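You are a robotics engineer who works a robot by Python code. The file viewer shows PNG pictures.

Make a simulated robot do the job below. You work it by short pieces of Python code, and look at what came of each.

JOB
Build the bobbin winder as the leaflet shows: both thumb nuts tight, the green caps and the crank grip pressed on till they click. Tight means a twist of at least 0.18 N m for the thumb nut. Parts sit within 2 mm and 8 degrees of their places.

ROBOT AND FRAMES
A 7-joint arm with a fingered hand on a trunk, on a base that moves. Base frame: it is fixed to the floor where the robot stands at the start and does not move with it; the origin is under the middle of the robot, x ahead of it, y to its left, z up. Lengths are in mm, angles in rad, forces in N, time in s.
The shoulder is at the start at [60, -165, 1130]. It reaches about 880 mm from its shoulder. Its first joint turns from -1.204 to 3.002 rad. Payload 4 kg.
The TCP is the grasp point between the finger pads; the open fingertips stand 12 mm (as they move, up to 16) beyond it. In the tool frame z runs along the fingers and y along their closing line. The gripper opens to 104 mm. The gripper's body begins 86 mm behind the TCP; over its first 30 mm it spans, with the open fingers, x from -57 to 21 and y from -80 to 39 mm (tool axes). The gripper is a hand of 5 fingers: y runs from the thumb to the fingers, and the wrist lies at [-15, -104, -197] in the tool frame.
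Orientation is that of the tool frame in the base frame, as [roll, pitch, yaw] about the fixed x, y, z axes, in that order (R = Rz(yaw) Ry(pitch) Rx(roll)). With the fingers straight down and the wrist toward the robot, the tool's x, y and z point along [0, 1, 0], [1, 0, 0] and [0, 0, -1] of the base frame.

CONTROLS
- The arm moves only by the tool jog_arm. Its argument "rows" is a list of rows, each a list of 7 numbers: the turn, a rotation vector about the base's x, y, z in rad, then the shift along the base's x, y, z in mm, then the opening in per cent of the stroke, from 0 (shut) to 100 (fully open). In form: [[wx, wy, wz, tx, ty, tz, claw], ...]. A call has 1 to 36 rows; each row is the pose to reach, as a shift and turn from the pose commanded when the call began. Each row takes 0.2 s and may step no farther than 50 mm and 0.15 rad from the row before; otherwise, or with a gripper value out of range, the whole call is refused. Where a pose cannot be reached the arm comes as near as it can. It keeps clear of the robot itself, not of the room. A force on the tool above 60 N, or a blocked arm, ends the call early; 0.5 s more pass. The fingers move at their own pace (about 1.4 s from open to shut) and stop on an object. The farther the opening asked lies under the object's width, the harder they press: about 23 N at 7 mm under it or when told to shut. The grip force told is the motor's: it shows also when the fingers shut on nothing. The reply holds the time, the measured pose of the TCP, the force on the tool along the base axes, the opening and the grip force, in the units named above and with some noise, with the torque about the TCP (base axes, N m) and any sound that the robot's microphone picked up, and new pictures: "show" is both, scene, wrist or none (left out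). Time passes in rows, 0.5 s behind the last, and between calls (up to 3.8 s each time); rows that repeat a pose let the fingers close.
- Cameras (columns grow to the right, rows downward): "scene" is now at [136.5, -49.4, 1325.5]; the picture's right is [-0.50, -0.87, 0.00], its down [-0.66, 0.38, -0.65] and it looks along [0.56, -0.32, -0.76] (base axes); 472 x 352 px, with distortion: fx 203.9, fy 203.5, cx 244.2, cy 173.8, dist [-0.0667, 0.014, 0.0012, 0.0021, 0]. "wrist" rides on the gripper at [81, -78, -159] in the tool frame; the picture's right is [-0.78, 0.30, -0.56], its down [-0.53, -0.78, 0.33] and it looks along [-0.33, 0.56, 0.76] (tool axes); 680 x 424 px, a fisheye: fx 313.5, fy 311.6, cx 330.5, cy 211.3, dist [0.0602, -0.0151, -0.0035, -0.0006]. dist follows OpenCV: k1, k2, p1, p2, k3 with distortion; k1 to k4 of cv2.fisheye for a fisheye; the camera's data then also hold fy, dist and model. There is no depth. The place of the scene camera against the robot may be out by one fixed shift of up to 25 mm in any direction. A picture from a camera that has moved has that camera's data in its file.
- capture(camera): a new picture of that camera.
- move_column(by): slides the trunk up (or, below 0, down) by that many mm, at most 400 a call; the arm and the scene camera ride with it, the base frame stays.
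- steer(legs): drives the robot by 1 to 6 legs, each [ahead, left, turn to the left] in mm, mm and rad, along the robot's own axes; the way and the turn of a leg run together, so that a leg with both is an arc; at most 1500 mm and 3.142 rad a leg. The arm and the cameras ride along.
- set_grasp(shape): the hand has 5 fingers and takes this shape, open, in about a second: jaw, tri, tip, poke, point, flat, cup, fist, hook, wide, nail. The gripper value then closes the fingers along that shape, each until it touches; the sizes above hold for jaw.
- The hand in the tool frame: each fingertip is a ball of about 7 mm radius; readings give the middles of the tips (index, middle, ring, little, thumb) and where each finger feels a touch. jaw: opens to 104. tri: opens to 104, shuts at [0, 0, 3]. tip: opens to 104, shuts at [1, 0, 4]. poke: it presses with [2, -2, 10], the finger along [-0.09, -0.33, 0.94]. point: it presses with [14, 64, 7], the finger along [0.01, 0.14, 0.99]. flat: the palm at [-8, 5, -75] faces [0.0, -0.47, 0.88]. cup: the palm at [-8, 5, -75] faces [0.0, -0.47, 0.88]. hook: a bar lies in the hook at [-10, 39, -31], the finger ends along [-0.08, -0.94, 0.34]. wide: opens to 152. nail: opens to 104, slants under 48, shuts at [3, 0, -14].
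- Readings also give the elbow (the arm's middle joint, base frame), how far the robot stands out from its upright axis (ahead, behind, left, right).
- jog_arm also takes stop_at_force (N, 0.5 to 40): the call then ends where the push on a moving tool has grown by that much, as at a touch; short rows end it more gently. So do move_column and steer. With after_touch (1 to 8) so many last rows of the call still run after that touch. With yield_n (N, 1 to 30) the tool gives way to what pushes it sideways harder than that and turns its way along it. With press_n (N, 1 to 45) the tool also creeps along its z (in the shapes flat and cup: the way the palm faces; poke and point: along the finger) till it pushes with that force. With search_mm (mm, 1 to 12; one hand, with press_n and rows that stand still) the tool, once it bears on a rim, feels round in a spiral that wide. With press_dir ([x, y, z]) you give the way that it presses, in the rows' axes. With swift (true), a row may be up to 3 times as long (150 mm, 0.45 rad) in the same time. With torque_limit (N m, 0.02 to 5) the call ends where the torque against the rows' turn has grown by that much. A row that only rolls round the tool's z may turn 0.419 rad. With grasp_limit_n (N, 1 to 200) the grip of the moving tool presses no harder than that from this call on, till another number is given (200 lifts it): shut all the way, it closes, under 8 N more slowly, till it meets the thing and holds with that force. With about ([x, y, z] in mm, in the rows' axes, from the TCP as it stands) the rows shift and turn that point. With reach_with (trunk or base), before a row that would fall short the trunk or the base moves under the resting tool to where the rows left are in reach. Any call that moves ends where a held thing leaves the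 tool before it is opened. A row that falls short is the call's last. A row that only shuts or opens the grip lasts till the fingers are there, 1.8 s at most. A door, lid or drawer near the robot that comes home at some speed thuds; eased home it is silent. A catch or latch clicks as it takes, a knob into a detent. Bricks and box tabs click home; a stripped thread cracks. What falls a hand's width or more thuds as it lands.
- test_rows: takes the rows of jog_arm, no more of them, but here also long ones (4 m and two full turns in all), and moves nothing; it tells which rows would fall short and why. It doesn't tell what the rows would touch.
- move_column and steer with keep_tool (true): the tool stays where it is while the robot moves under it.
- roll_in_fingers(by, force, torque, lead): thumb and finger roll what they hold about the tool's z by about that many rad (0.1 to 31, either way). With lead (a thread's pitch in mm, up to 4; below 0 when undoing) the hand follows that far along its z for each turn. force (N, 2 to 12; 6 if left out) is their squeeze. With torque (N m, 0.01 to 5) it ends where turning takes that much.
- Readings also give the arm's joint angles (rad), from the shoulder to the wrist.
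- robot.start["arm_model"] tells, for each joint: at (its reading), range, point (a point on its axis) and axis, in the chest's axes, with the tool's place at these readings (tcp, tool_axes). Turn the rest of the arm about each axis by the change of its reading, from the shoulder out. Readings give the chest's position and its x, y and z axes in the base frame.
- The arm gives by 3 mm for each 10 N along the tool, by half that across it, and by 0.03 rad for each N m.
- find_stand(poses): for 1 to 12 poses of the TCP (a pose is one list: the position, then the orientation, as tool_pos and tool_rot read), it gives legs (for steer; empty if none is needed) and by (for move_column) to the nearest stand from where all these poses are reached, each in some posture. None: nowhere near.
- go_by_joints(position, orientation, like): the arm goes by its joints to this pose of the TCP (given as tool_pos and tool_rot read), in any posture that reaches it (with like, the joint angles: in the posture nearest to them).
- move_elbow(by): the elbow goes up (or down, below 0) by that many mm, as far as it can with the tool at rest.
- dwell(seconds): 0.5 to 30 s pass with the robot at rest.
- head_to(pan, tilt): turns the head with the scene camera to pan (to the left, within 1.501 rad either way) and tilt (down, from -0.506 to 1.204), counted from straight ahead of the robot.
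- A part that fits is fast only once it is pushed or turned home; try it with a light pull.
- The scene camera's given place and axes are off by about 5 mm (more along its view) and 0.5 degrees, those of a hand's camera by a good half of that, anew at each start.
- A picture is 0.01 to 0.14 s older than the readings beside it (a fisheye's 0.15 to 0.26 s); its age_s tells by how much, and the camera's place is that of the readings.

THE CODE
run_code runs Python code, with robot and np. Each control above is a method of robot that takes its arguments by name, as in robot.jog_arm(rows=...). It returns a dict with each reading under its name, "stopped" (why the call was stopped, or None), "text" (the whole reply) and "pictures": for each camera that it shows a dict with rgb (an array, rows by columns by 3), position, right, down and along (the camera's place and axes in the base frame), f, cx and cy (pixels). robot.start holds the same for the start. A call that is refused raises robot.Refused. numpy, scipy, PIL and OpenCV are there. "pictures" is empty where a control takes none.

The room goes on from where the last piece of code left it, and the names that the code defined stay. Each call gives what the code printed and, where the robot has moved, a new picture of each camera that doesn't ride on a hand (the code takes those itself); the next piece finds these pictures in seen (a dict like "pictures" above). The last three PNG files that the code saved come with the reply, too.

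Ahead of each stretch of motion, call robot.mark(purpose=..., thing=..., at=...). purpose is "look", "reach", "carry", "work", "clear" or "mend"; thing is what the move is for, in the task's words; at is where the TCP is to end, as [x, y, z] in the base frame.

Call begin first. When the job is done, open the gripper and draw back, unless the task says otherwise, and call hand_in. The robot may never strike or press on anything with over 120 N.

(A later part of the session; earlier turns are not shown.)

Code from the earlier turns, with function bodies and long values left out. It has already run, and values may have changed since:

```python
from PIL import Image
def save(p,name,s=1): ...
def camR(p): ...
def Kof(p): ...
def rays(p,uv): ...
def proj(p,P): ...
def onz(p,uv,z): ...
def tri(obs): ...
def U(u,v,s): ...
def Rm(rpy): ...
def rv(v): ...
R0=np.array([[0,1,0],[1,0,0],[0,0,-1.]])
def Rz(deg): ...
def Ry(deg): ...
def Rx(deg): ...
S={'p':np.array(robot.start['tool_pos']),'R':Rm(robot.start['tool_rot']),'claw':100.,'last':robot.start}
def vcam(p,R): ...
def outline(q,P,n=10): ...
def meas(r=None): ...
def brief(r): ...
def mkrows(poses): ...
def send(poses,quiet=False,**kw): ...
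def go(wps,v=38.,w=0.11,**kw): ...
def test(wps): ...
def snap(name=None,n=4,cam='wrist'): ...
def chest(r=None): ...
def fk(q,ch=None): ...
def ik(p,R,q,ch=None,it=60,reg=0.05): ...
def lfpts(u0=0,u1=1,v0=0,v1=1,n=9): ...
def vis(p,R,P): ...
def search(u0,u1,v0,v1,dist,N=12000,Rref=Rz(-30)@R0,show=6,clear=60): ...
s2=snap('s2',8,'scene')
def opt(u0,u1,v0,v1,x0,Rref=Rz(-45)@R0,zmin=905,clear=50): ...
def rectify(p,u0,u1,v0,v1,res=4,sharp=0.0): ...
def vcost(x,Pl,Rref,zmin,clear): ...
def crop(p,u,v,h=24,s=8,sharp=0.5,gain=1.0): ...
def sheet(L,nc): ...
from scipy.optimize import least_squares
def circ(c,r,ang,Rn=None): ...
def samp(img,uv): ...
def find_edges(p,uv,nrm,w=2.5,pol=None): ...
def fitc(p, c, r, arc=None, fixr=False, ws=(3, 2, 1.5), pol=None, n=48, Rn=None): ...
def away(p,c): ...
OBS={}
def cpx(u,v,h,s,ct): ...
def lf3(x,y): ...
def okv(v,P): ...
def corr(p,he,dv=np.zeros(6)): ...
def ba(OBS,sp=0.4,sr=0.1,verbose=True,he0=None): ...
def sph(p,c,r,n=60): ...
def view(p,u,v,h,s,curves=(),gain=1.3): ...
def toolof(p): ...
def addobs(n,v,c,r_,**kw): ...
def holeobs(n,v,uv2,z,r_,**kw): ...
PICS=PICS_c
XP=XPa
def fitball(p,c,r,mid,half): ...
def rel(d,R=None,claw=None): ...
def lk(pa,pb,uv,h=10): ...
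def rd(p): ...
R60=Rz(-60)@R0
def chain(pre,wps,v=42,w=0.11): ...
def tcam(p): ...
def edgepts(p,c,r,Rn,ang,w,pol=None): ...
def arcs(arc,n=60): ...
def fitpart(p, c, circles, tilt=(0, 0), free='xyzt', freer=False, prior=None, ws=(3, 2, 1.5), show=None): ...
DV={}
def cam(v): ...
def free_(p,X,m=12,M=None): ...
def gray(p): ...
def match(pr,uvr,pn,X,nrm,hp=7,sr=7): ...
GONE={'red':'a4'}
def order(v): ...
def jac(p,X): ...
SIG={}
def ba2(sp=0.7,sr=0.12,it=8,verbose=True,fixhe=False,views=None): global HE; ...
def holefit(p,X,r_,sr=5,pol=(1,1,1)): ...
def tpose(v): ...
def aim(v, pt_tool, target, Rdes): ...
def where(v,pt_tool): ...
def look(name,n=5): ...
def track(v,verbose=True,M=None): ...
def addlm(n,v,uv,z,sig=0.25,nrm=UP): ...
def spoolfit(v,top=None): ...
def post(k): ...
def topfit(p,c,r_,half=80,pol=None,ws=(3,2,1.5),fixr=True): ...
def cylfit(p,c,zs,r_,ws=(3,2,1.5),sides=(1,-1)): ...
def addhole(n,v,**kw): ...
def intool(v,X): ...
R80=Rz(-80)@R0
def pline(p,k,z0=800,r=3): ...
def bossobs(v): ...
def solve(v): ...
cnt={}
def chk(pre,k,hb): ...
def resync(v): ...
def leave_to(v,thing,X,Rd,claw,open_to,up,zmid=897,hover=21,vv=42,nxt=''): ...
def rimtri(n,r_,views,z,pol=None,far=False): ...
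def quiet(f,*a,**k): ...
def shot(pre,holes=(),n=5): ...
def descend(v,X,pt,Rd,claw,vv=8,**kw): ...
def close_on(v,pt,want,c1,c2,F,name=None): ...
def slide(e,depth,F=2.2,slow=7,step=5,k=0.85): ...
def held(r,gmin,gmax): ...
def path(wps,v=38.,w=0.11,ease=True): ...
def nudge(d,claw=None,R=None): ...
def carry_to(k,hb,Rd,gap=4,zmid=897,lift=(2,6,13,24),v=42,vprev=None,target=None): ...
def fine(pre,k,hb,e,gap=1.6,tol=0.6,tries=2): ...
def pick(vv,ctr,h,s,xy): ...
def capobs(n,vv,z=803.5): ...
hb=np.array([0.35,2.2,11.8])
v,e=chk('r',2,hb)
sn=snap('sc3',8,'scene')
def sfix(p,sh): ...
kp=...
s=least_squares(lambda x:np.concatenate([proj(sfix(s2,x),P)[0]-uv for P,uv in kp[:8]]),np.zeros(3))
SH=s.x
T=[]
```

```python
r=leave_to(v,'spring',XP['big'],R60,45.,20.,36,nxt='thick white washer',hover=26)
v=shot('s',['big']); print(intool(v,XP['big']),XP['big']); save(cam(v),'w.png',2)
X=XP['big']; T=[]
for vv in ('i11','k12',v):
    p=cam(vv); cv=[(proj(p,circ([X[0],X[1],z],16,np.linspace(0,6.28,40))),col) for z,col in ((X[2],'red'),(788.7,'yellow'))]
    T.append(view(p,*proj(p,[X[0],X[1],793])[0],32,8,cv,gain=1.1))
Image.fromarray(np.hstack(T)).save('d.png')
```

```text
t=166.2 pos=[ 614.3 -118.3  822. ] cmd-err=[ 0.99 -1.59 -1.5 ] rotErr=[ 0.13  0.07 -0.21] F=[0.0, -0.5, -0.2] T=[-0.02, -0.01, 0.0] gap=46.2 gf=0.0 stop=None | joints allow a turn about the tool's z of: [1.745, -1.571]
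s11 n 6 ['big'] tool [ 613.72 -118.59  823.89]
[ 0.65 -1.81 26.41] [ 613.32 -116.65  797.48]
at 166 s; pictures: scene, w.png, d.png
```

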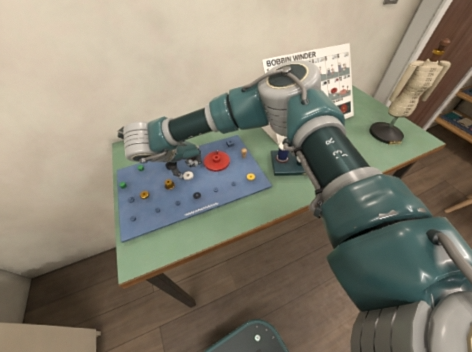

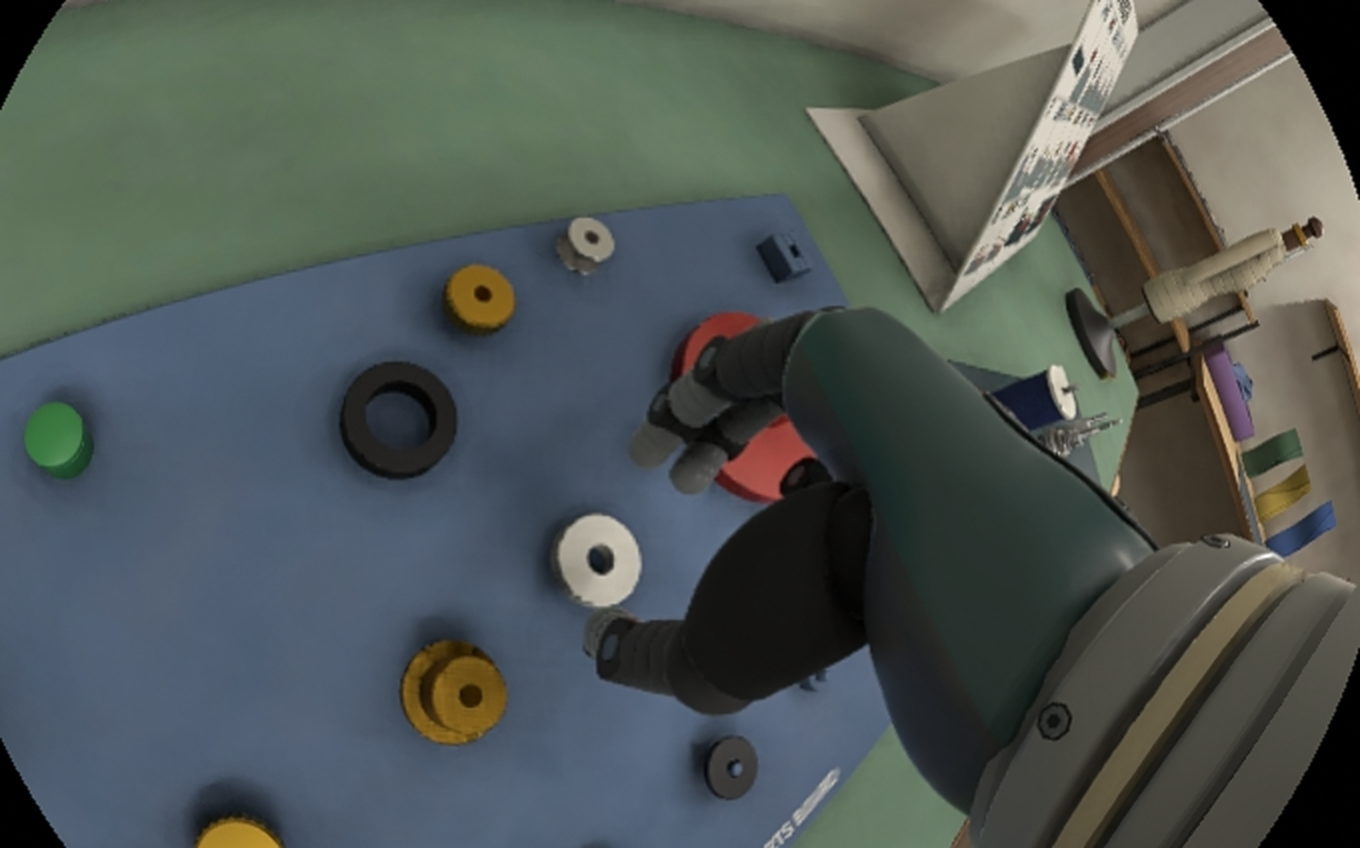

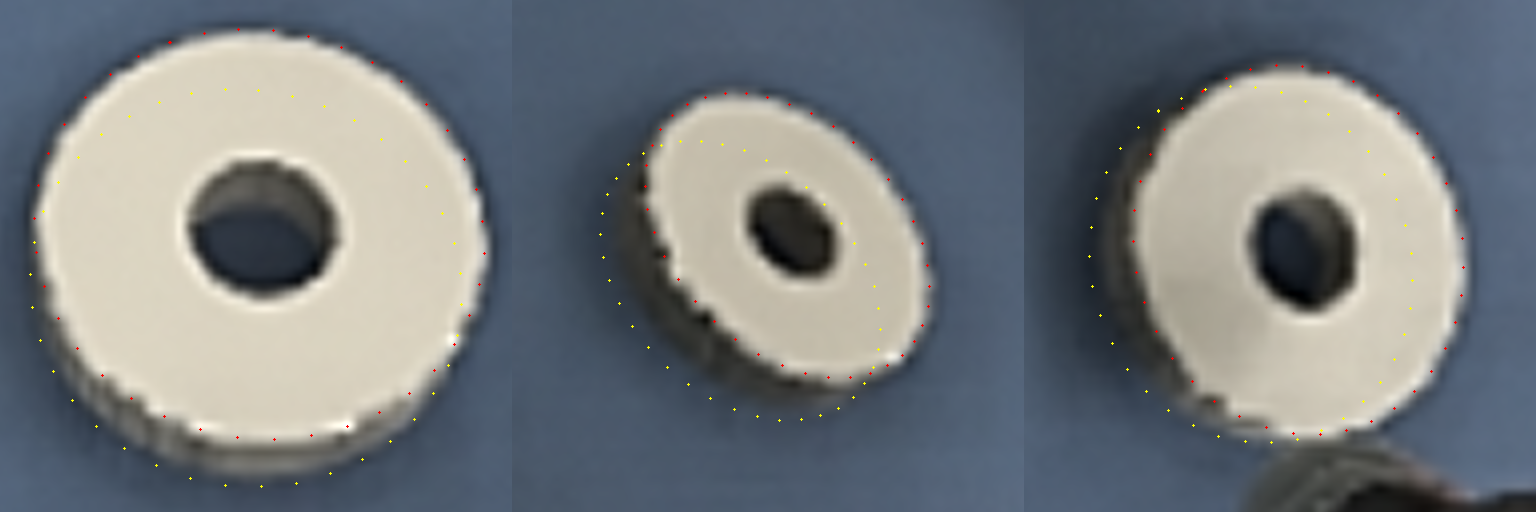

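```python
r=robot.set_grasp(shape='nail'); S['last']=r; S['claw']=100.; print(r['fingertips'])
r=send([rel([0,0,0],claw=41.)]); print(r['fingertips'])
v=shot('s',['big']); print(intool(v,XP['big'])); 
tb=tcam(PICS[v]); cv=[(sph(tb,np.array(r['fingertips'][i]),7,24),'yellow') for i in (0,4)]
Image.fromarray(view(tb,322,262,80,6,cv,gain=1.4)).save('d.png')
```

```text
[[0.4, 57.4, 3.1], [-8.5, -4.2, -42.8], [-25.7, -7.3, -55.3], [-37.2, -7.5, -61.3], [0.2, -59.4, 1.5]]
t=169.5 pos=[ 614.2 -118.3  822.1] cmd-err=[ 0.89 -1.59 -1.4 ] rotErr=[ 0.15  0.15 -0.15] F=[-0.1, -0.3, -0.1] T=[-0.01, -0.02, 0.01] gap=43.0 gf=0.0 stop=None | mean force: [0.08, 0.15, -0.23] | joints allow a turn about the tool's z of: [1.745, -1.571]
[[1.4, 29.1, -14.0], [-8.6, -4.0, -47.2], [-24.9, -7.2, -56.2], [-35.5, -7.9, -61.7], [1.0, -28.8, -15.0]]
s12 n 6 ['big'] tool [ 613.61 -118.05  822.86]
[ 0.49 -1.23 25.36]
at 170 s; pictures: scene, d.png
```

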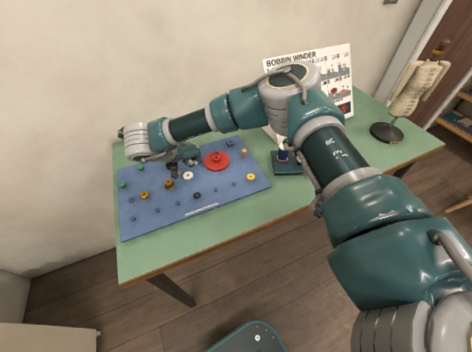

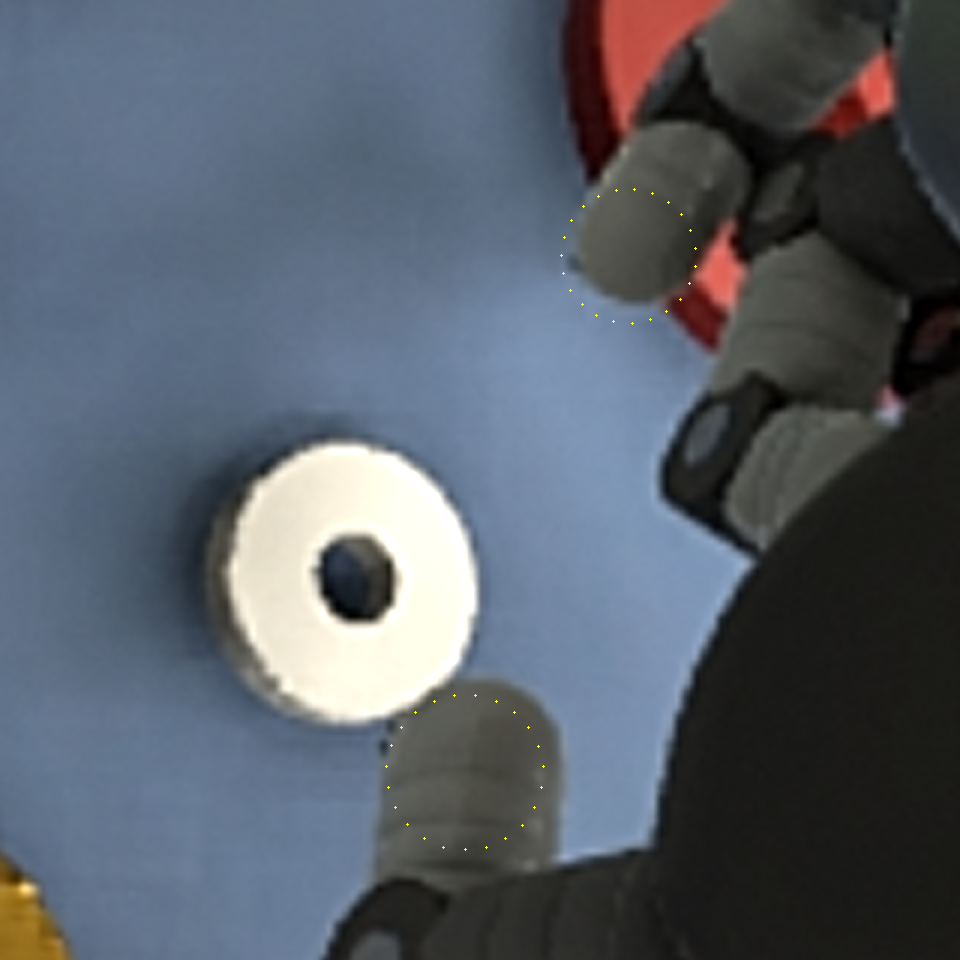

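```python
R40=Rz(-40)@R0
pc,Rc=aim(v,[1.3,0.2,0],[XP['big'][0],XP['big'][1],789.5],R40)
r=go([(pc+[0,0,20],Rc,None),(pc,Rc,None)],v=12,stop_at_force=3); print(r['fingertips'])
v=shot('s'); p=cam(v); c,rr,e=holefit(p,XP['big'],5.3); print(c,rr,e,intool(v,c))
save(p,'w.png',2)
```

```text
t=171.7 pos=[ 611.7 -116.3  789.8] cmd-err=[-0.33 -0.13 -0.33] rotErr=[ 0.24  0.18 -0.02] F=[-0.6, -0.2, 0.1] T=[0.03, -0.02, 0.02] gap=43.2 gf=0.0 stop=None | joints allow a turn about the tool's z of: [1.92, -1.222]
[[1.4, 29.1, -14.0], [-8.6, -4.0, -47.2], [-24.9, -7.2, -56.2], [-35.5, -7.9, -61.7], [1.0, -28.8, -15.0]]
s13 n 6 [] tool [ 611.46 -116.22  792.08]
[ 613.26 -116.57  797.45] 5.208501086136877 0.08889582596707876 [ 0.89  1.62 -5.36]
at 172 s; pictures: scene, w.png
```

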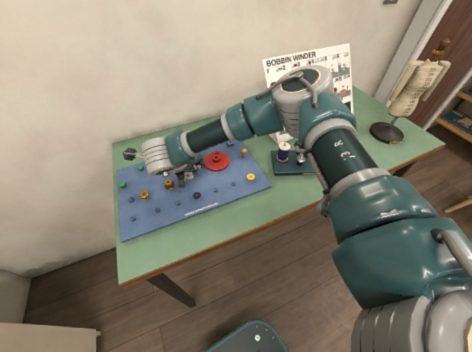

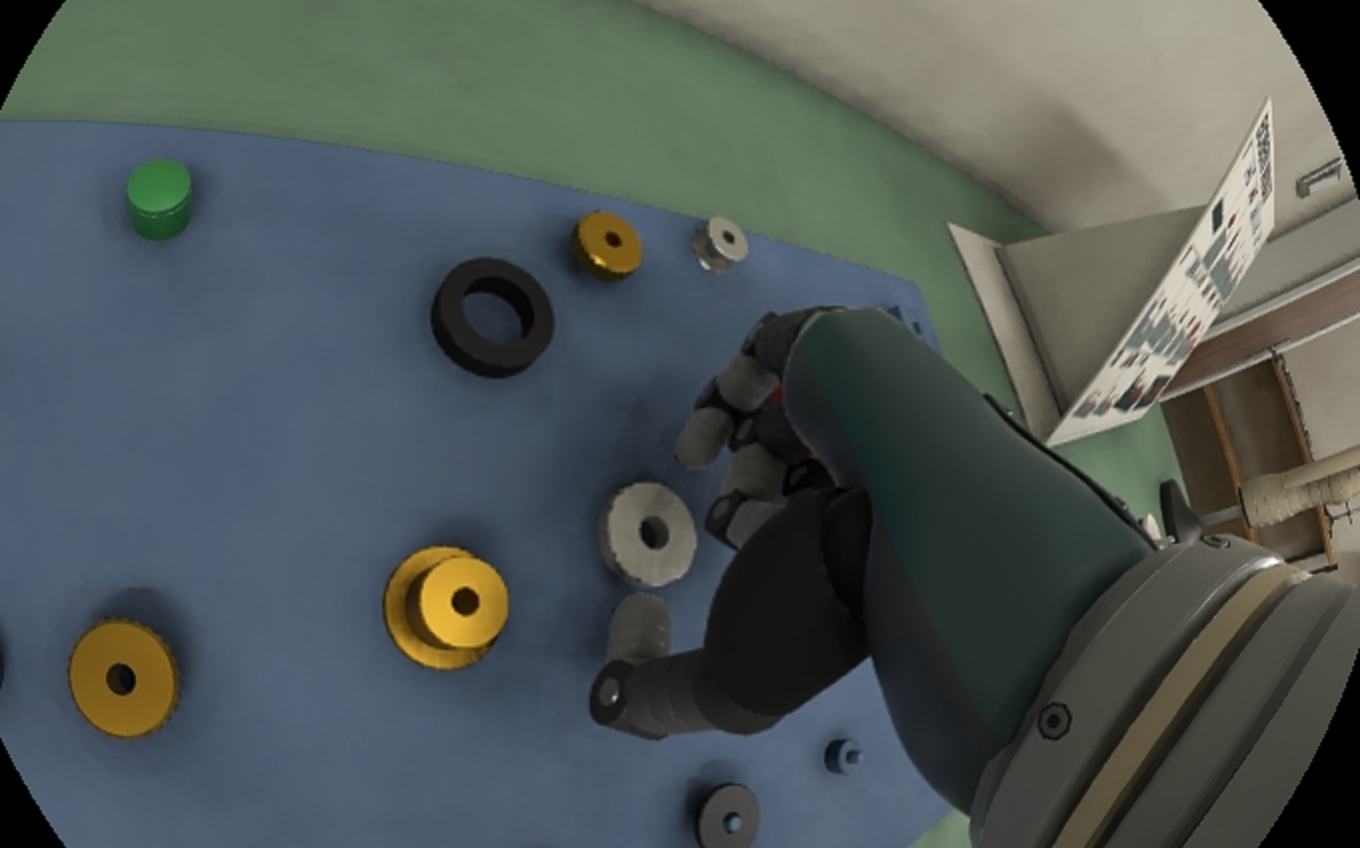

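```python
t,R=tpose(v); d=R@np.array([-0.3,1.4,0]); d[2]=0
r=send([rel(d)]*5,press_n=3); print(r['fingertips'])
if r['force'][2]>1.3 or (r.get('mean force') or [0,0,0])[2]>1.3:
    r=send([rel([0,0,0],claw=0.)],press_n=3,grasp_limit_n=5); print(r['fingertips'])
GONE['big']='s14'; v=shot('s'); p=cam(v); print(intool(v,XP['big']))
Image.fromarray(view(p,325,268,50,10,gain=1.6)).save('d.png')
```

```text
t=173.0 pos=[ 610.8 -117.7  785. ] cmd-err=[0. 0. 0.] rotErr=[0. 0. 0.] F=[-0.1, 0.0, 0.2] T=[0.01, 0.02, 0.01] gap=43.2 gf=0.0 stop=None | mean force: [0.28, 0.06, 0.0] | joints allow a turn about the tool's z of: [1.92, -1.222]
[[1.4, 29.1, -14.0], [-8.6, -4.0, -47.2], [-24.9, -7.2, -56.2], [-35.5, -7.9, -61.7], [1.0, -28.8, -15.0]]
s14 n 6 [] tool [ 614.06 -116.9   784.65]
[ -0.3   -0.71 -12.83]
at 173 s; pictures: scene, d.png
```

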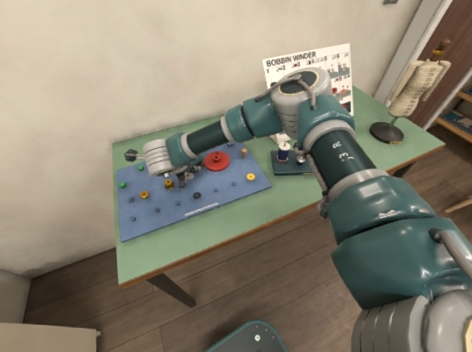

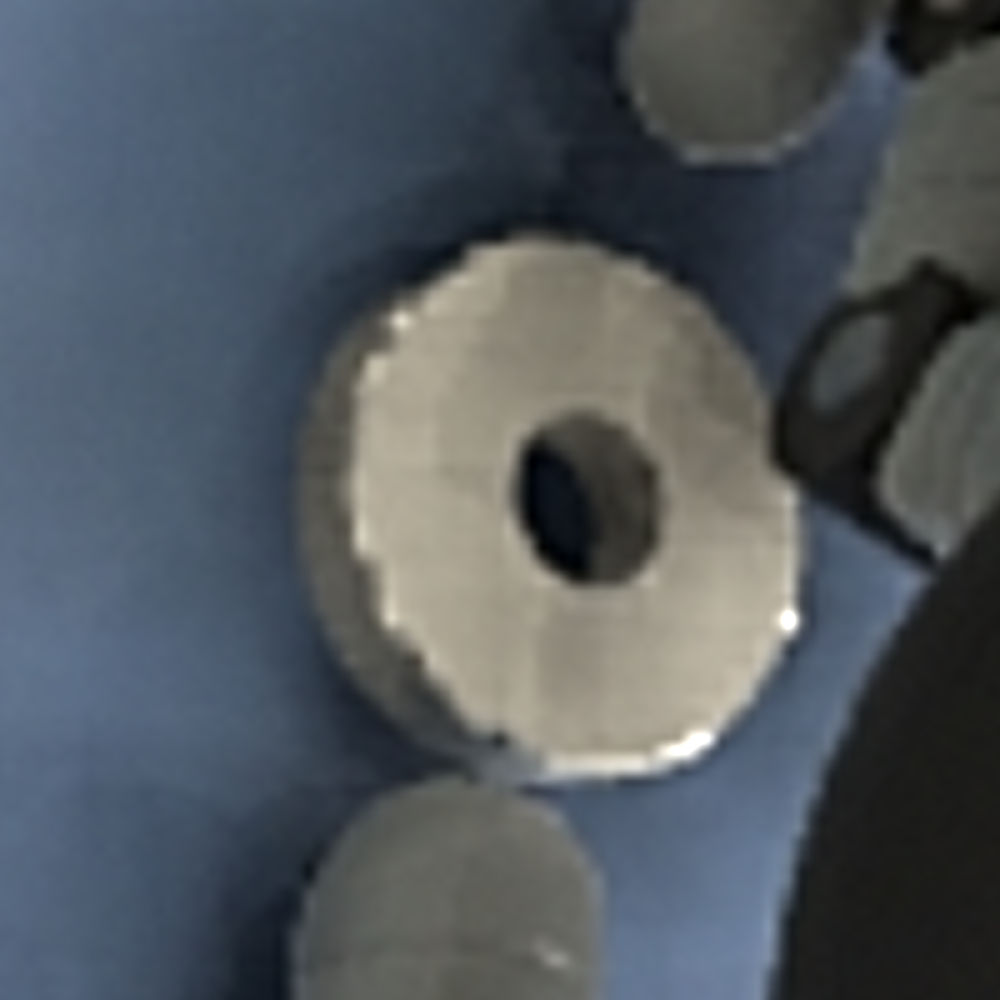

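```python
t,R=tpose(v); d=R@np.array([-1.5,-0.8,0]); d[2]=0
r=send([rel(d)]*6,press_n=3); print(r['fingertips'])
if r['force'][2]>1.3 or (r.get('mean force') or [0,0,0])[2]>1.3:
    r=send([rel([0,0,0],claw=0.)],press_n=3,grasp_limit_n=5); print(r['fingertips'])
v=shot('s'); p=cam(v); print(intool(v,XP['big']))
Image.fromarray(view(p,330,268,50,10,gain=1.6)).save('d.png')
```

```text
t=174.4 pos=[ 611.6 -118.7  781.3] cmd-err=[0. 0. 0.] rotErr=[0. 0. 0.] F=[0.9, -0.5, 3.8] T=[-0.04, -0.02, -0.01] gap=43.2 gf=0.1 stop=None | mean force: [-0.23, -0.36, 2.43] | touch: [[5.6, 25.2, -6.9], -, -, -, [-3.0, -23.9, -6.2]] | joints allow a turn about the tool's z of: [1.92, -1.222]
[[1.4, 29.1, -14.0], [-8.6, -4.0, -47.2], [-24.9, -7.2, -56.2], [-35.5, -7.9, -61.7], [1.0, -28.8, -15.0]]
t=175.1 pos=[ 611.1 -118.6  781.3] cmd-err=[0. 0. 0.] rotErr=[0. 0. 0.] F=[0.9, -1.0, 1.6] T=[0.0, -0.06, -0.01] gap=31.7 gf=0.3 stop=None | touch: [[5.0, 17.7, -7.9], -, -, -, [0.7, -16.9, -13.3]] | joints allow a turn about the tool's z of: [1.92, -1.222]
[[1.4, 21.2, -13.5], [-8.6, -4.0, -47.2], [-24.9, -7.2, -56.2], [-35.5, -7.9, -61.7], [2.3, -24.2, -15.1]]
s15 n 7 [] tool [ 611.63 -118.36  781.71]
[  2.38   0.21 -15.76]
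at 175 s; pictures: scene, d.png
```

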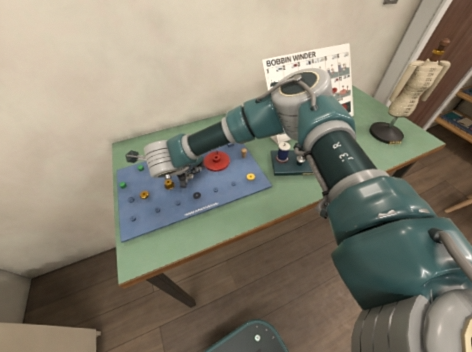

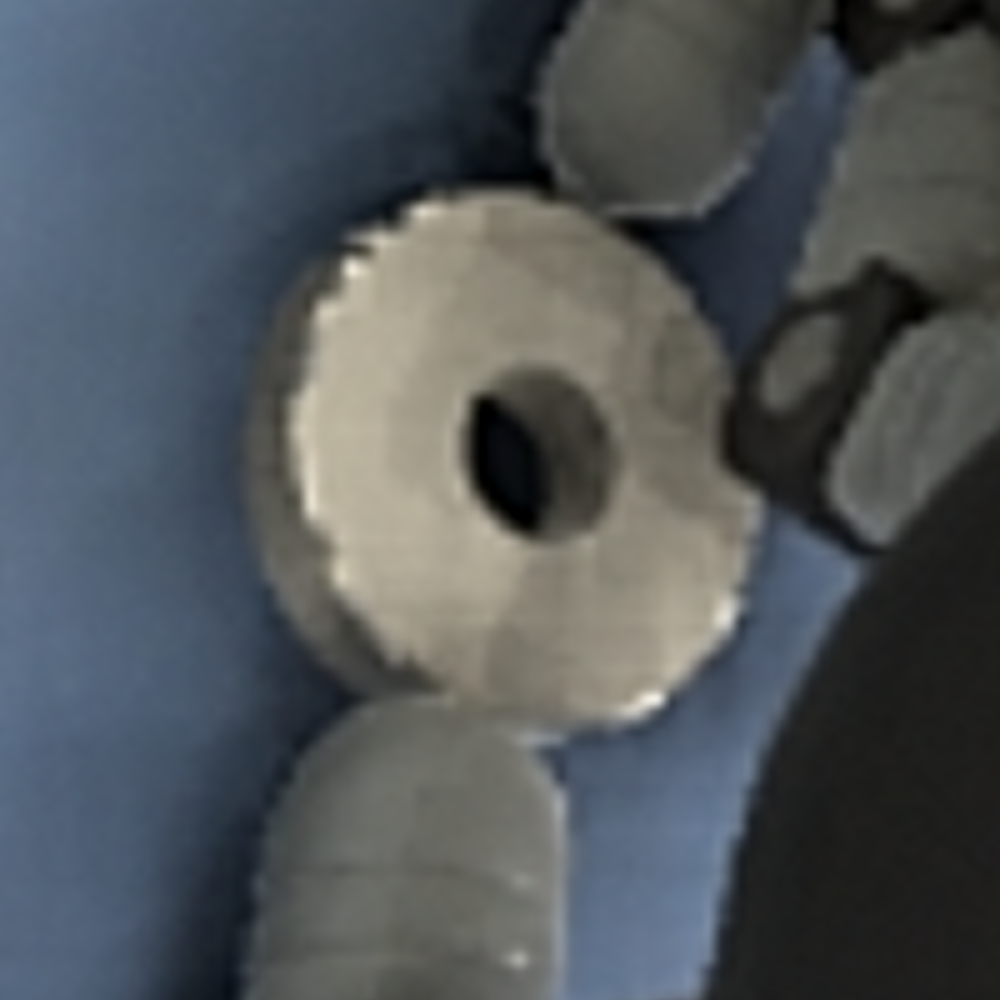

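```python
r=send([rel([0,0,0],claw=0.)]*3,grasp_limit_n=5); print(r['fingertips'])
v=shot('s'); p=cam(v); pt=intool(v,XP['big']); print(pt)
tb=tcam(PICS[v]); c,rr,e=holefit(tb,pt,5.3,sr=7); print(c,rr,e)
Image.fromarray(view(p,330,268,50,10,gain=1.6)).save('d.png')
```

```text
t=176.2 pos=[ 610.2 -118.4  781.5] cmd-err=[-0.9  0.2  0.2] rotErr=[0.04 0.05 0.  ] F=[-1.5, 0.2, 2.0] T=[0.0, 0.0, 0.03] gap=27.2 gf=4.8 stop=None | mean force: [-0.19, -0.14, 1.64] | touch: [[4.0, 16.6, -13.1], -, -, -, [1.2, -15.7, -12.6]] | joints allow a turn about the tool's z of: [1.92, -1.222]
[[3.6, 20.4, -13.7], [-9.4, -3.4, -53.9], [-24.4, -6.7, -61.6], [-35.9, -6.6, -67.8], [2.7, -22.3, -15.0]]
s16 n 7 [] tool [ 611.2  -117.6   781.14]
[  2.05   0.97 -16.35]
[  3.01  -0.22 -16.35] 5.292231618869239 0.10410840775834705
at 176 s; pictures: scene, d.png
```

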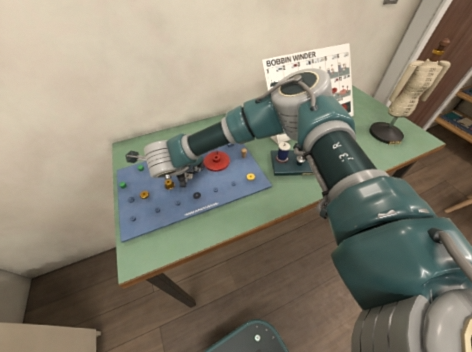

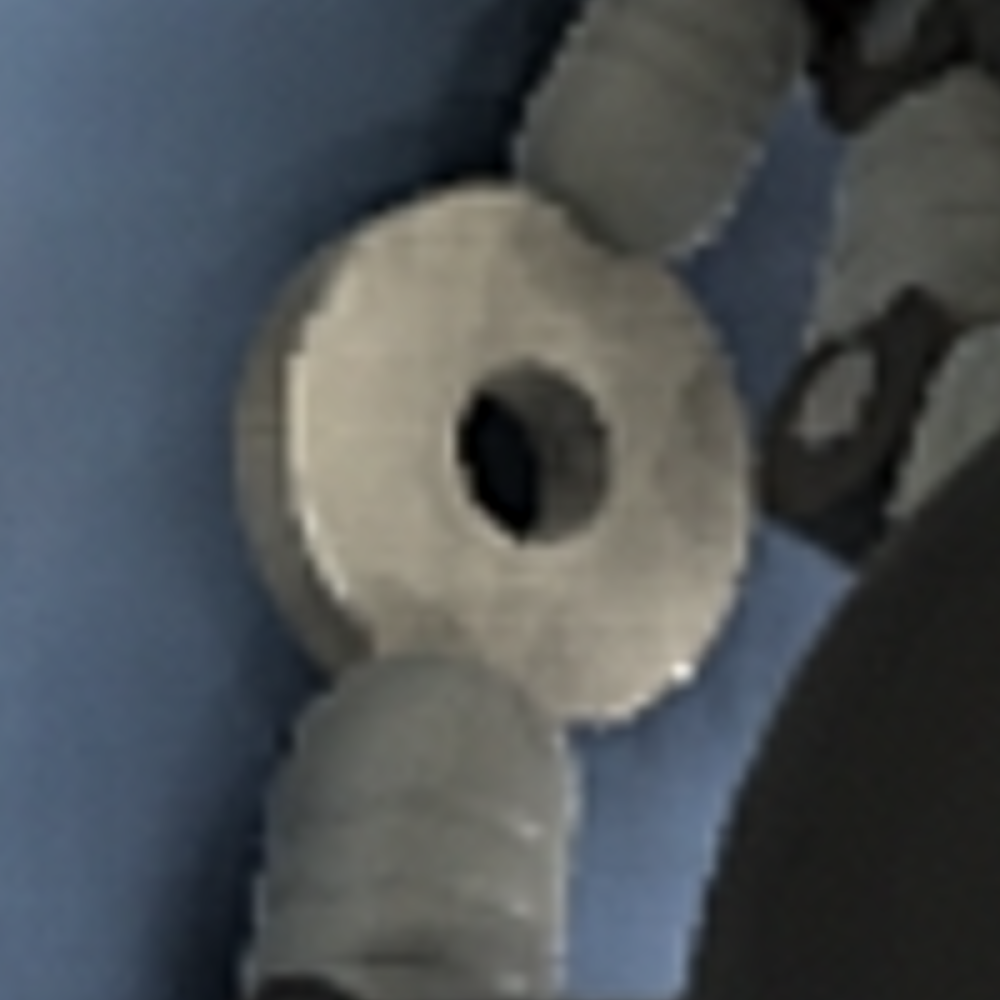

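```python
robot.mark(purpose='carry',thing='thick white washer onto the wheel axle',at=[442,-553,815])
hb=np.array([3,-0.3,-9.8]); print(post(3))
r=carry_to(3,hb,R80,gap=16,vprev=v,lift=(6,14,22,34),zmid=890); print(r['fingertips'])
v=shot('t'); tb=tcam(PICS[v]); c2,rr,ee=holefit(tb,c,5.3,sr=7); print(c2,rr,ee); save(cam(v),'w.png',2)
Image.fromarray(view(tb,315,272,55,9,pline(cam(v),3,800,5),gain=1.5)).save('d.png')
```

```text
[ 442.56 -553.16  849.52]
t=180.7 pos=[ 440.8 -554.   855. ] cmd-err=[ 1.14 -0.02 -0.72] rotErr=[-0.25 -0.1   0.43] F=[-0.3, 0.2, 0.6] T=[-0.02, 0.0, 0.02] gap=26.4 gf=4.8 stop=None | touch: [[3.8, 14.5, -13.1], -, -, -, [0.4, -16.9, -12.5]] | joints allow a turn about the tool's z of: [4.887, -1.222]
[[3.6, 20.4, -13.7], [-9.1, -3.1, -56.4], [-25.1, -4.7, -63.7], [-36.6, -5.0, -70.1], [2.7, -22.3, -15.0]]
t11 n 25 [] tool [ 439.94 -554.23  856.32]
[  3.62  -0.72 -16.35] 5.276013132903111 0.1255869135862837
at 181 s; pictures: scene, w.png, d.png
```

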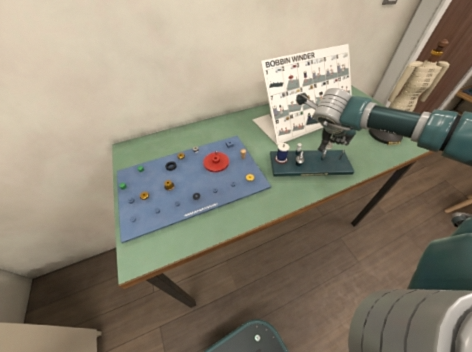

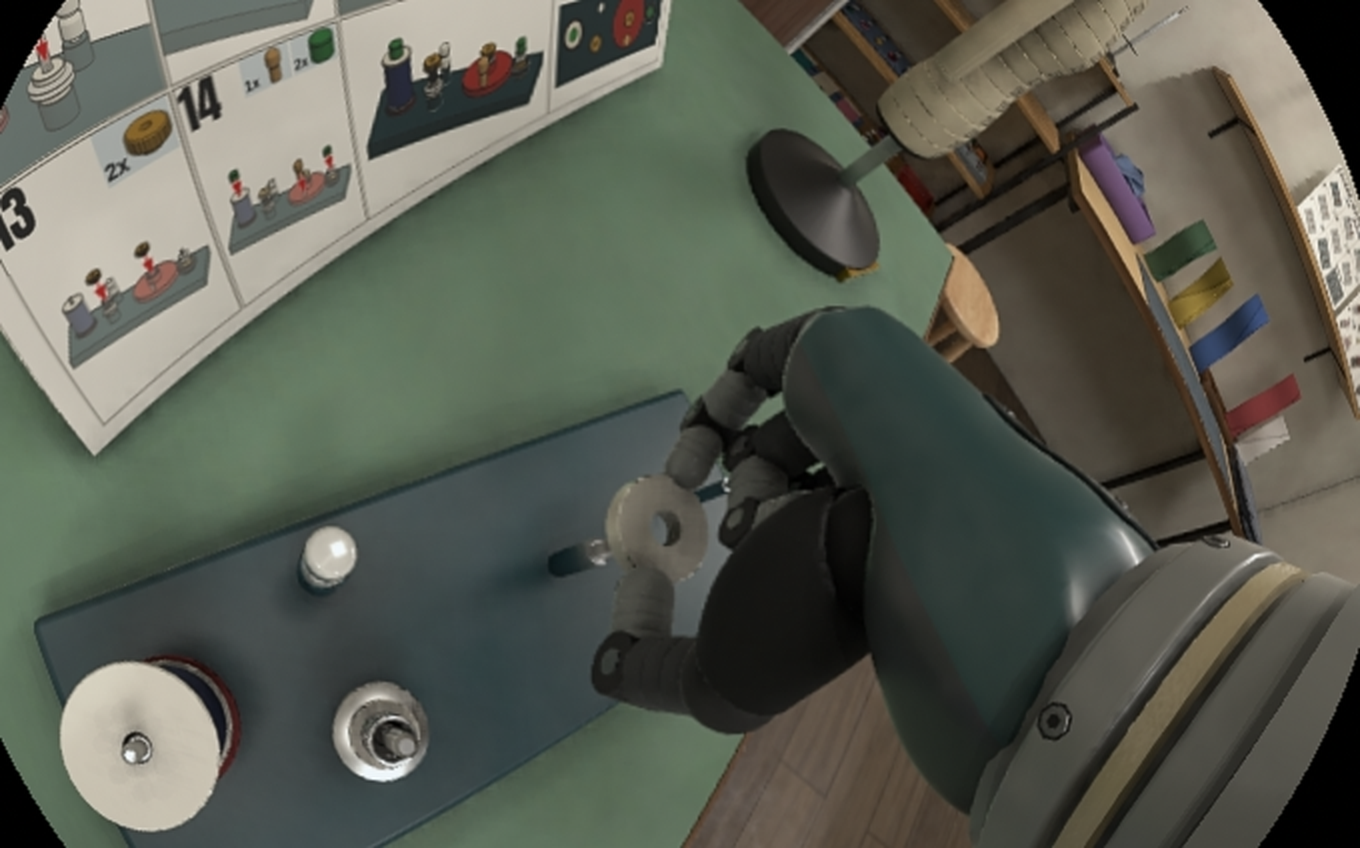

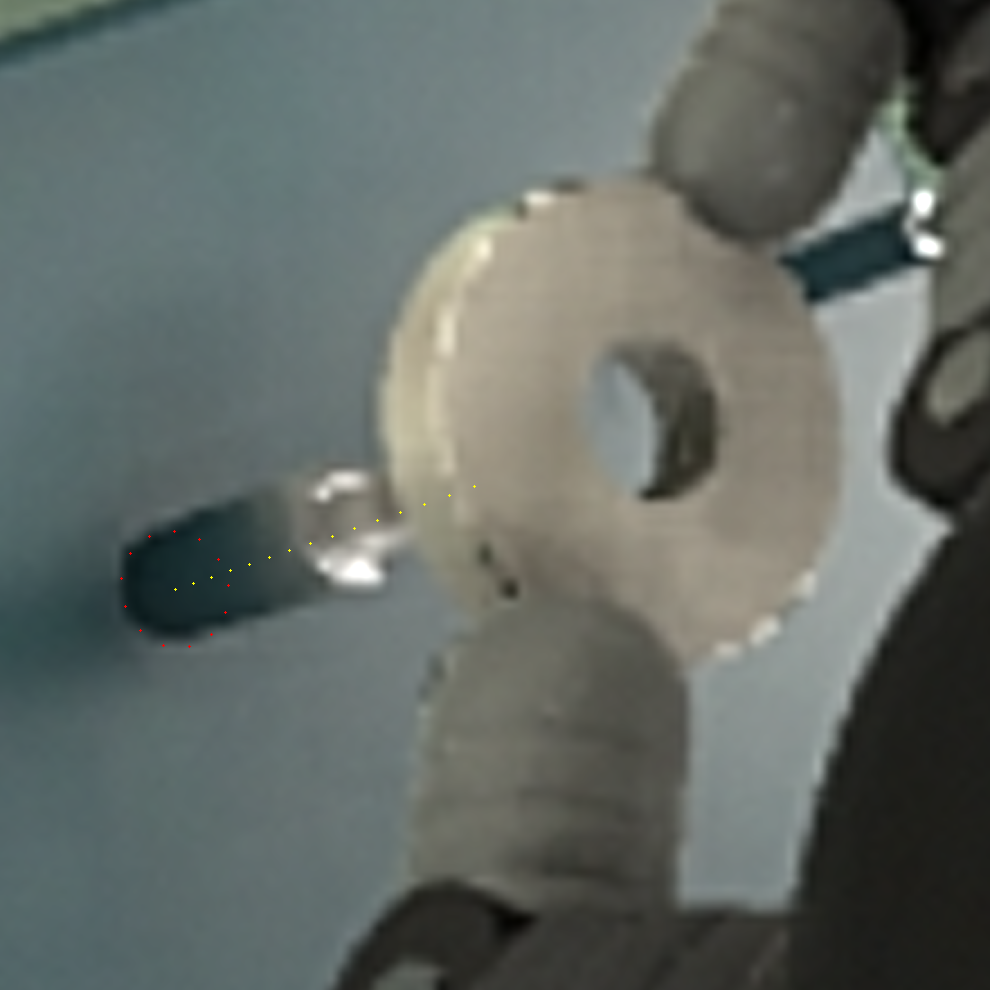

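```python
def postfit(p,xy,r_,z0,z1,pol=(1,1,1),ws=(2.5,1.5,1),arc=True):
    x=np.r_[xy,r_]
    def pts(x):
        c=np.array([x[0],x[1],z0]); aw=np.radians(away(p,c)); P=[];N=[]
        for s_ in (1,-1):
            n=np.array([np.cos(aw+s_*np.pi/2),np.sin(aw+s_*np.pi/2),0])
            for z in np.linspace(2,z1-z0,9): P.append(c+n*x[2]+[0,0,z]); N.append((n,np.array([0,0,1.])))
        if arc:
          for a in aw+np.pi+np.radians(np.linspace(-70,70,11)):
            n=np.array([np.cos(a),np.sin(a),0]); P.append(c+n*x[2]); N.append((n,np.array([-n[1],n[0],0])))
        return np.array(P),np.array([n for n,t in N]),np.array([t for n,t in N])
    for w in ws:
        P,N,Tg=pts(x); uv=proj(p,P); tg=proj(p,P+Tg*.1)-uv; nr=np.c_[tg[:,1],-tg[:,0]]; nr/=np.linalg.norm(nr,axis=1)[:,None]; nr*=np.sign(((proj(p,P+N*.1)-uv)*nr).sum(1))[:,None]
        e,b=find_edges(p,uv,nr,w,pol); wt=np.sqrt(np.clip(b/np.median(b),0,1.2))
        s=least_squares(lambda x:((proj(p,pts(x)[0])-e)*nr).sum(1)*wt,x,loss='cauchy',f_scale=.3); x=s.x
    return x,float(np.median(np.abs(s.fun)))
PZ=800.0
def baseobs(k,vv,z1=815):
    n='p%dbase'%k; p=cam(vv); X=XP.get(n,np.r_[XP['p%dtop'%k][:2],PZ]); x,e=postfit(p,X[:2],{3:5,4:3}[k],X[2],z1); print(n,vv,x,round(e,2))
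    if e<0.2: XP.setdefault(n,np.r_[x[:2],PZ]); OBS.setdefault(n,{})[vv]=proj(p,np.r_[x[:2],X[2]])[0]; SIG[n]=0.25
OBS['p2top'][v]=U(402,742,2); OBS['p1top'][v]=U(133,750,2)
for vv in ('p1','m2',v): baseobs(3,vv)
for vv in ('p1','m2'): baseobs(4,vv)
quiet(ba2,verbose=False,it=4,fixhe=True); print(XP['p3base'],XP['p3top'],XP['p4base'],XP['p4top'],DV[v])
tb=tcam(PICS[v])
T=[]
for vv,c0 in (('s13',intool('s13',XP['big'])),(v,c2)):
    tb=tcam(PICS[vv]); x,e_,cv=fitpart(tb,c0,[(0,16,[(110,235)],None),(0,5.3,[(0,359)],(1,0.3,-.3)),(6,16,[(-50,20)],None),(6,5.3,[(100,170)],None)],free='xyt',ws=(2,1.5,1)); print(x,np.degrees(x[3:5]),e_)
    T.append(view(tb,326,266,34,11,cv,gain=1.5))
Image.fromarray(np.hstack(T)).save('d.png')
```

```text
p3base p1 [ 442.65 -553.91    5.27] 0.1
p3base m2 [ 442.47 -553.49    4.9 ] 0.08
p3base t11 [ 443.18 -553.37    4.85] 0.1
p4base p1 [ 412.02 -609.61    2.98] 0.15
p4base m2 [ 411.93 -609.23    2.71] 0.1
[ 442.63 -553.81  799.63] [ 442.6  -553.17  849.38] [ 411.96 -609.71  799.63] [ 411.66 -609.61  846.26] [-0.82 -0.39  1.6   0.    0.   -0.  ]
[ 0.93  1.64 -5.35  0.03  0.02 16.    5.3  16.    5.3 ] [1.45 1.4 ] 0.1639420605614198
[  3.7   -0.79 -16.35  -0.05   0.07  16.     5.3   16.     5.3 ] [-2.63  4.09] 0.18147746087944522
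at 181 s; pictures: d.png
```

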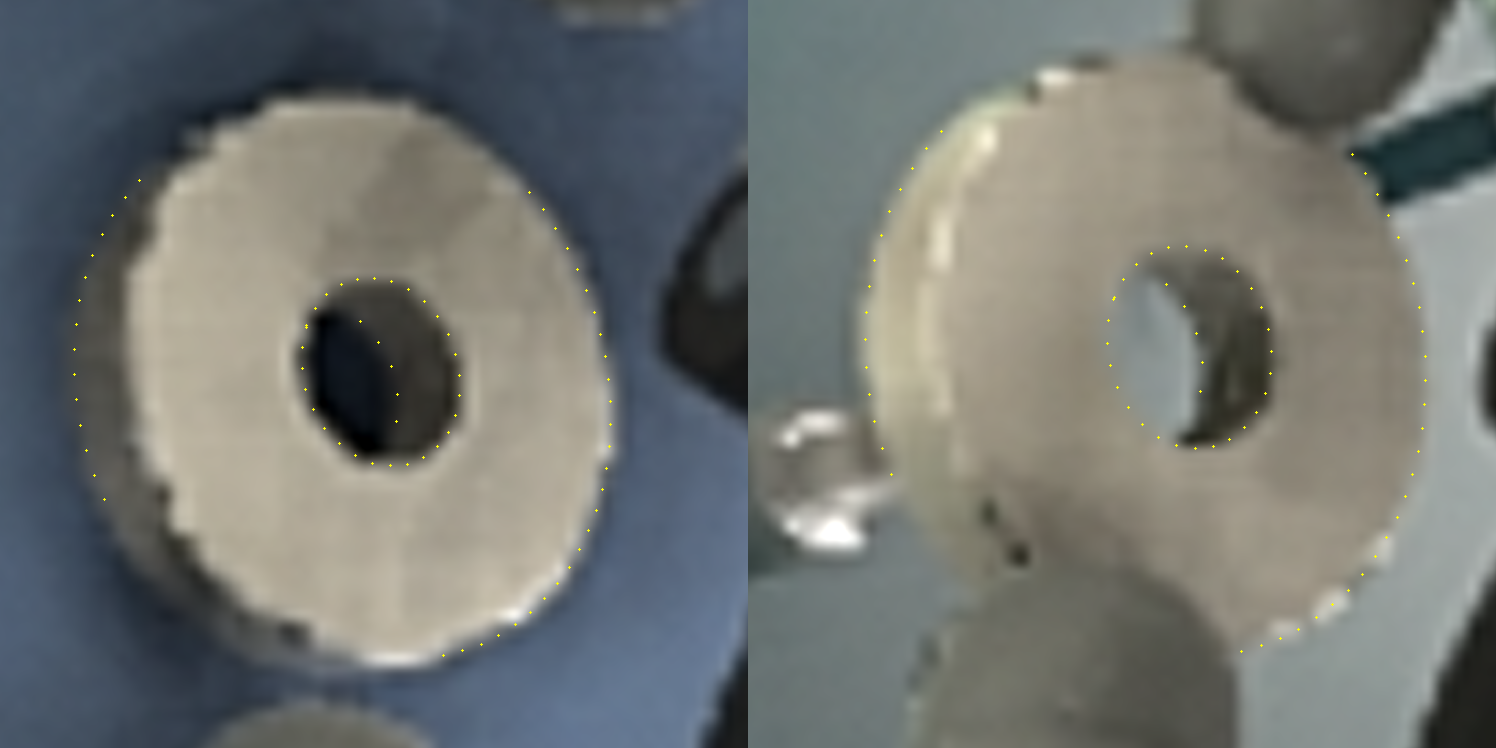

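```python
def post(k):
    if k in (3,4): return np.r_[XP['p%dbase'%k][:2],XP['p%dtop'%k][2]]
    return XP['p%dtop'%k]
def chk(pre,k,hb):
    cnt[pre]=cnt.get(pre,10)+1; v=pre+str(cnt[pre]); look(v); track(v,verbose=False)
    quiet(ba2,verbose=False,it=2,fixhe=True)
    if k in BASEVIS: quiet(baseobs,k,v,BASEVIS[k]); quiet(ba2,verbose=False,it=2,fixhe=True)
    e=where(v,hb)-post(k); print(v,'part-post',e,'n',sum(v in o for o in OBS.values())); return v,e
BASEVIS={3:806}
hb=np.array([3.5,-0.1,-8.5]); Rd=R80@rv([0.03,-0.02,0])
pc,Rc=aim(v,hb,post(3)+[0,0,-16],Rd)
r=go([(pc+[0,0,20],Rc,None),(pc,Rc,None)],v=5,stop_at_force=2.5); print(r['fingertips'])
v,e=chk('t',3,hb)
tb=tcam(PICS[v]); c3,rr,ee=holefit(tb,c2,5.3,sr=4); print(c3,rr,ee)
Image.fromarray(view(tb,322,268,40,12,pline(cam(v),3,800,5),gain=1.6)).save('d.png')
```

```text
t=182.7 pos=[ 438.8 -553.8  823.9] cmd-err=[-0.14  0.18  0.  ] rotErr=[-0.25 -0.22  0.43] F=[0.1, -0.6, 0.1] T=[0.0, 0.0, 0.03] gap=26.4 gf=5.2 stop=None | touch: [[3.6, 14.9, -14.8], -, -, -, [1.2, -15.8, -12.1]] | joints allow a turn about the tool's z of: [2.269, -1.047]
[[3.6, 20.4, -13.7], [-9.1, -3.1, -56.4], [-25.1, -4.7, -63.7], [-36.6, -5.0, -70.1], [2.7, -22.3, -15.0]]
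t12 part-post [ -0.23   0.22 -17.21] n 14
[  3.59  -0.63 -16.35] 5.274248476072484 0.1739116153729267
at 183 s; pictures: scene, d.png
```

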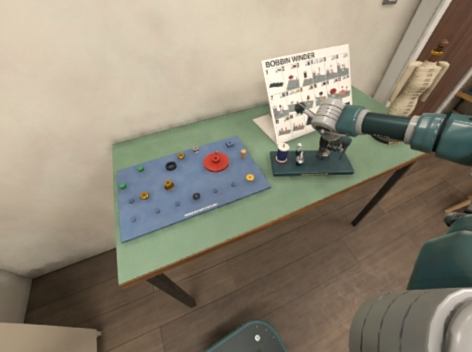

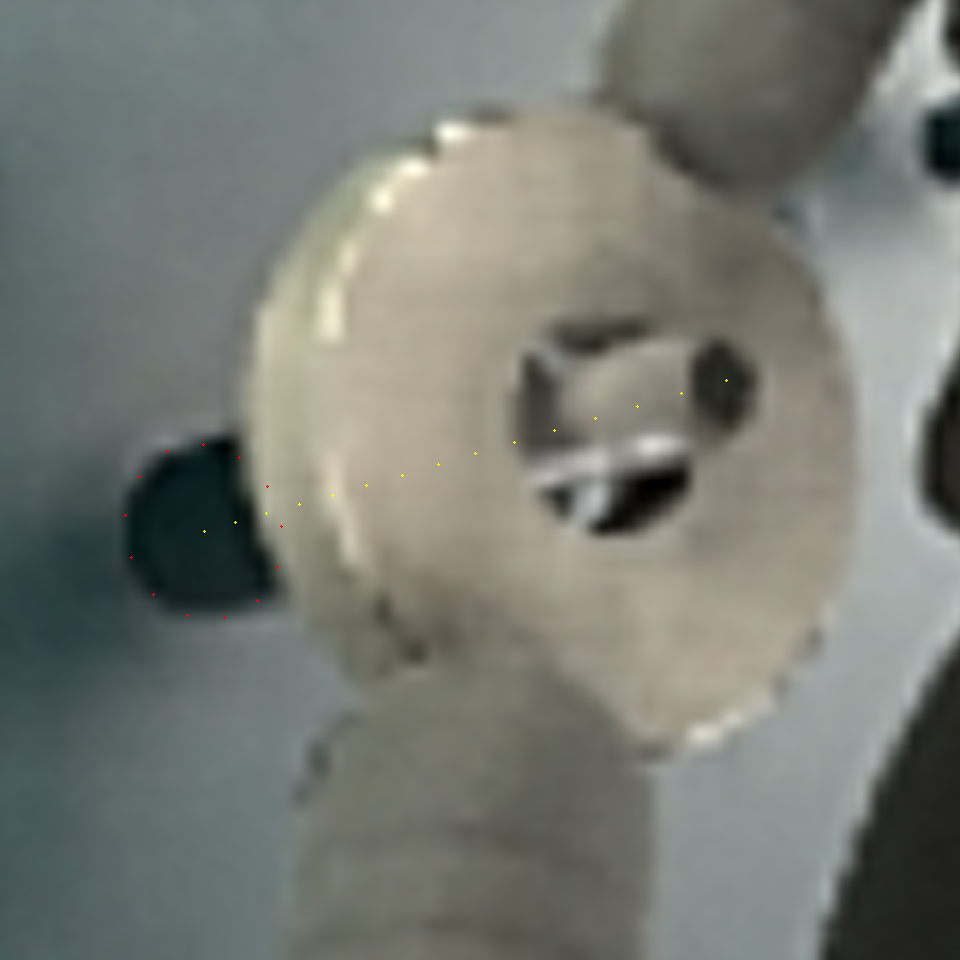

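```python
r=slide(e,e[2]+post(3)[2]-803,F=2.3,k=1.0,step=4)
BASEVIS={}
v,e=chk('t',3,hb); print(where(v,hb))
tb=tcam(PICS[v])
Image.fromarray(view(tb,335,265,50,10,pline(cam(v),3,800,5),gain=1.6)).save('d.png')
```

```text
t=186.1 pos=[ 438.9 -555.3  795.5] cmd-err=[-0.27 -1.1   0.71] rotErr=[-0.32 -0.18  0.31] F=[-0.2, 1.3, -0.6] T=[-0.01, 0.0, 0.0] gap=26.1 gf=5.0 stop=None | touch: [[3.5, 14.8, -12.4], -, -, -, [1.0, -16.3, -9.1]] | joints allow a turn about the tool's z of: [2.269, -1.047]
[[3.6, 20.4, -13.7], [-9.1, -3.1, -56.4], [-25.1, -4.7, -63.7], [-36.6, -5.0, -70.1], [2.7, -22.3, -15.0]]
t13 part-post [  0.12  -0.1  -46.27] n 8
[ 442.74 -553.88  803.04]
at 186 s; pictures: scene, d.png
```

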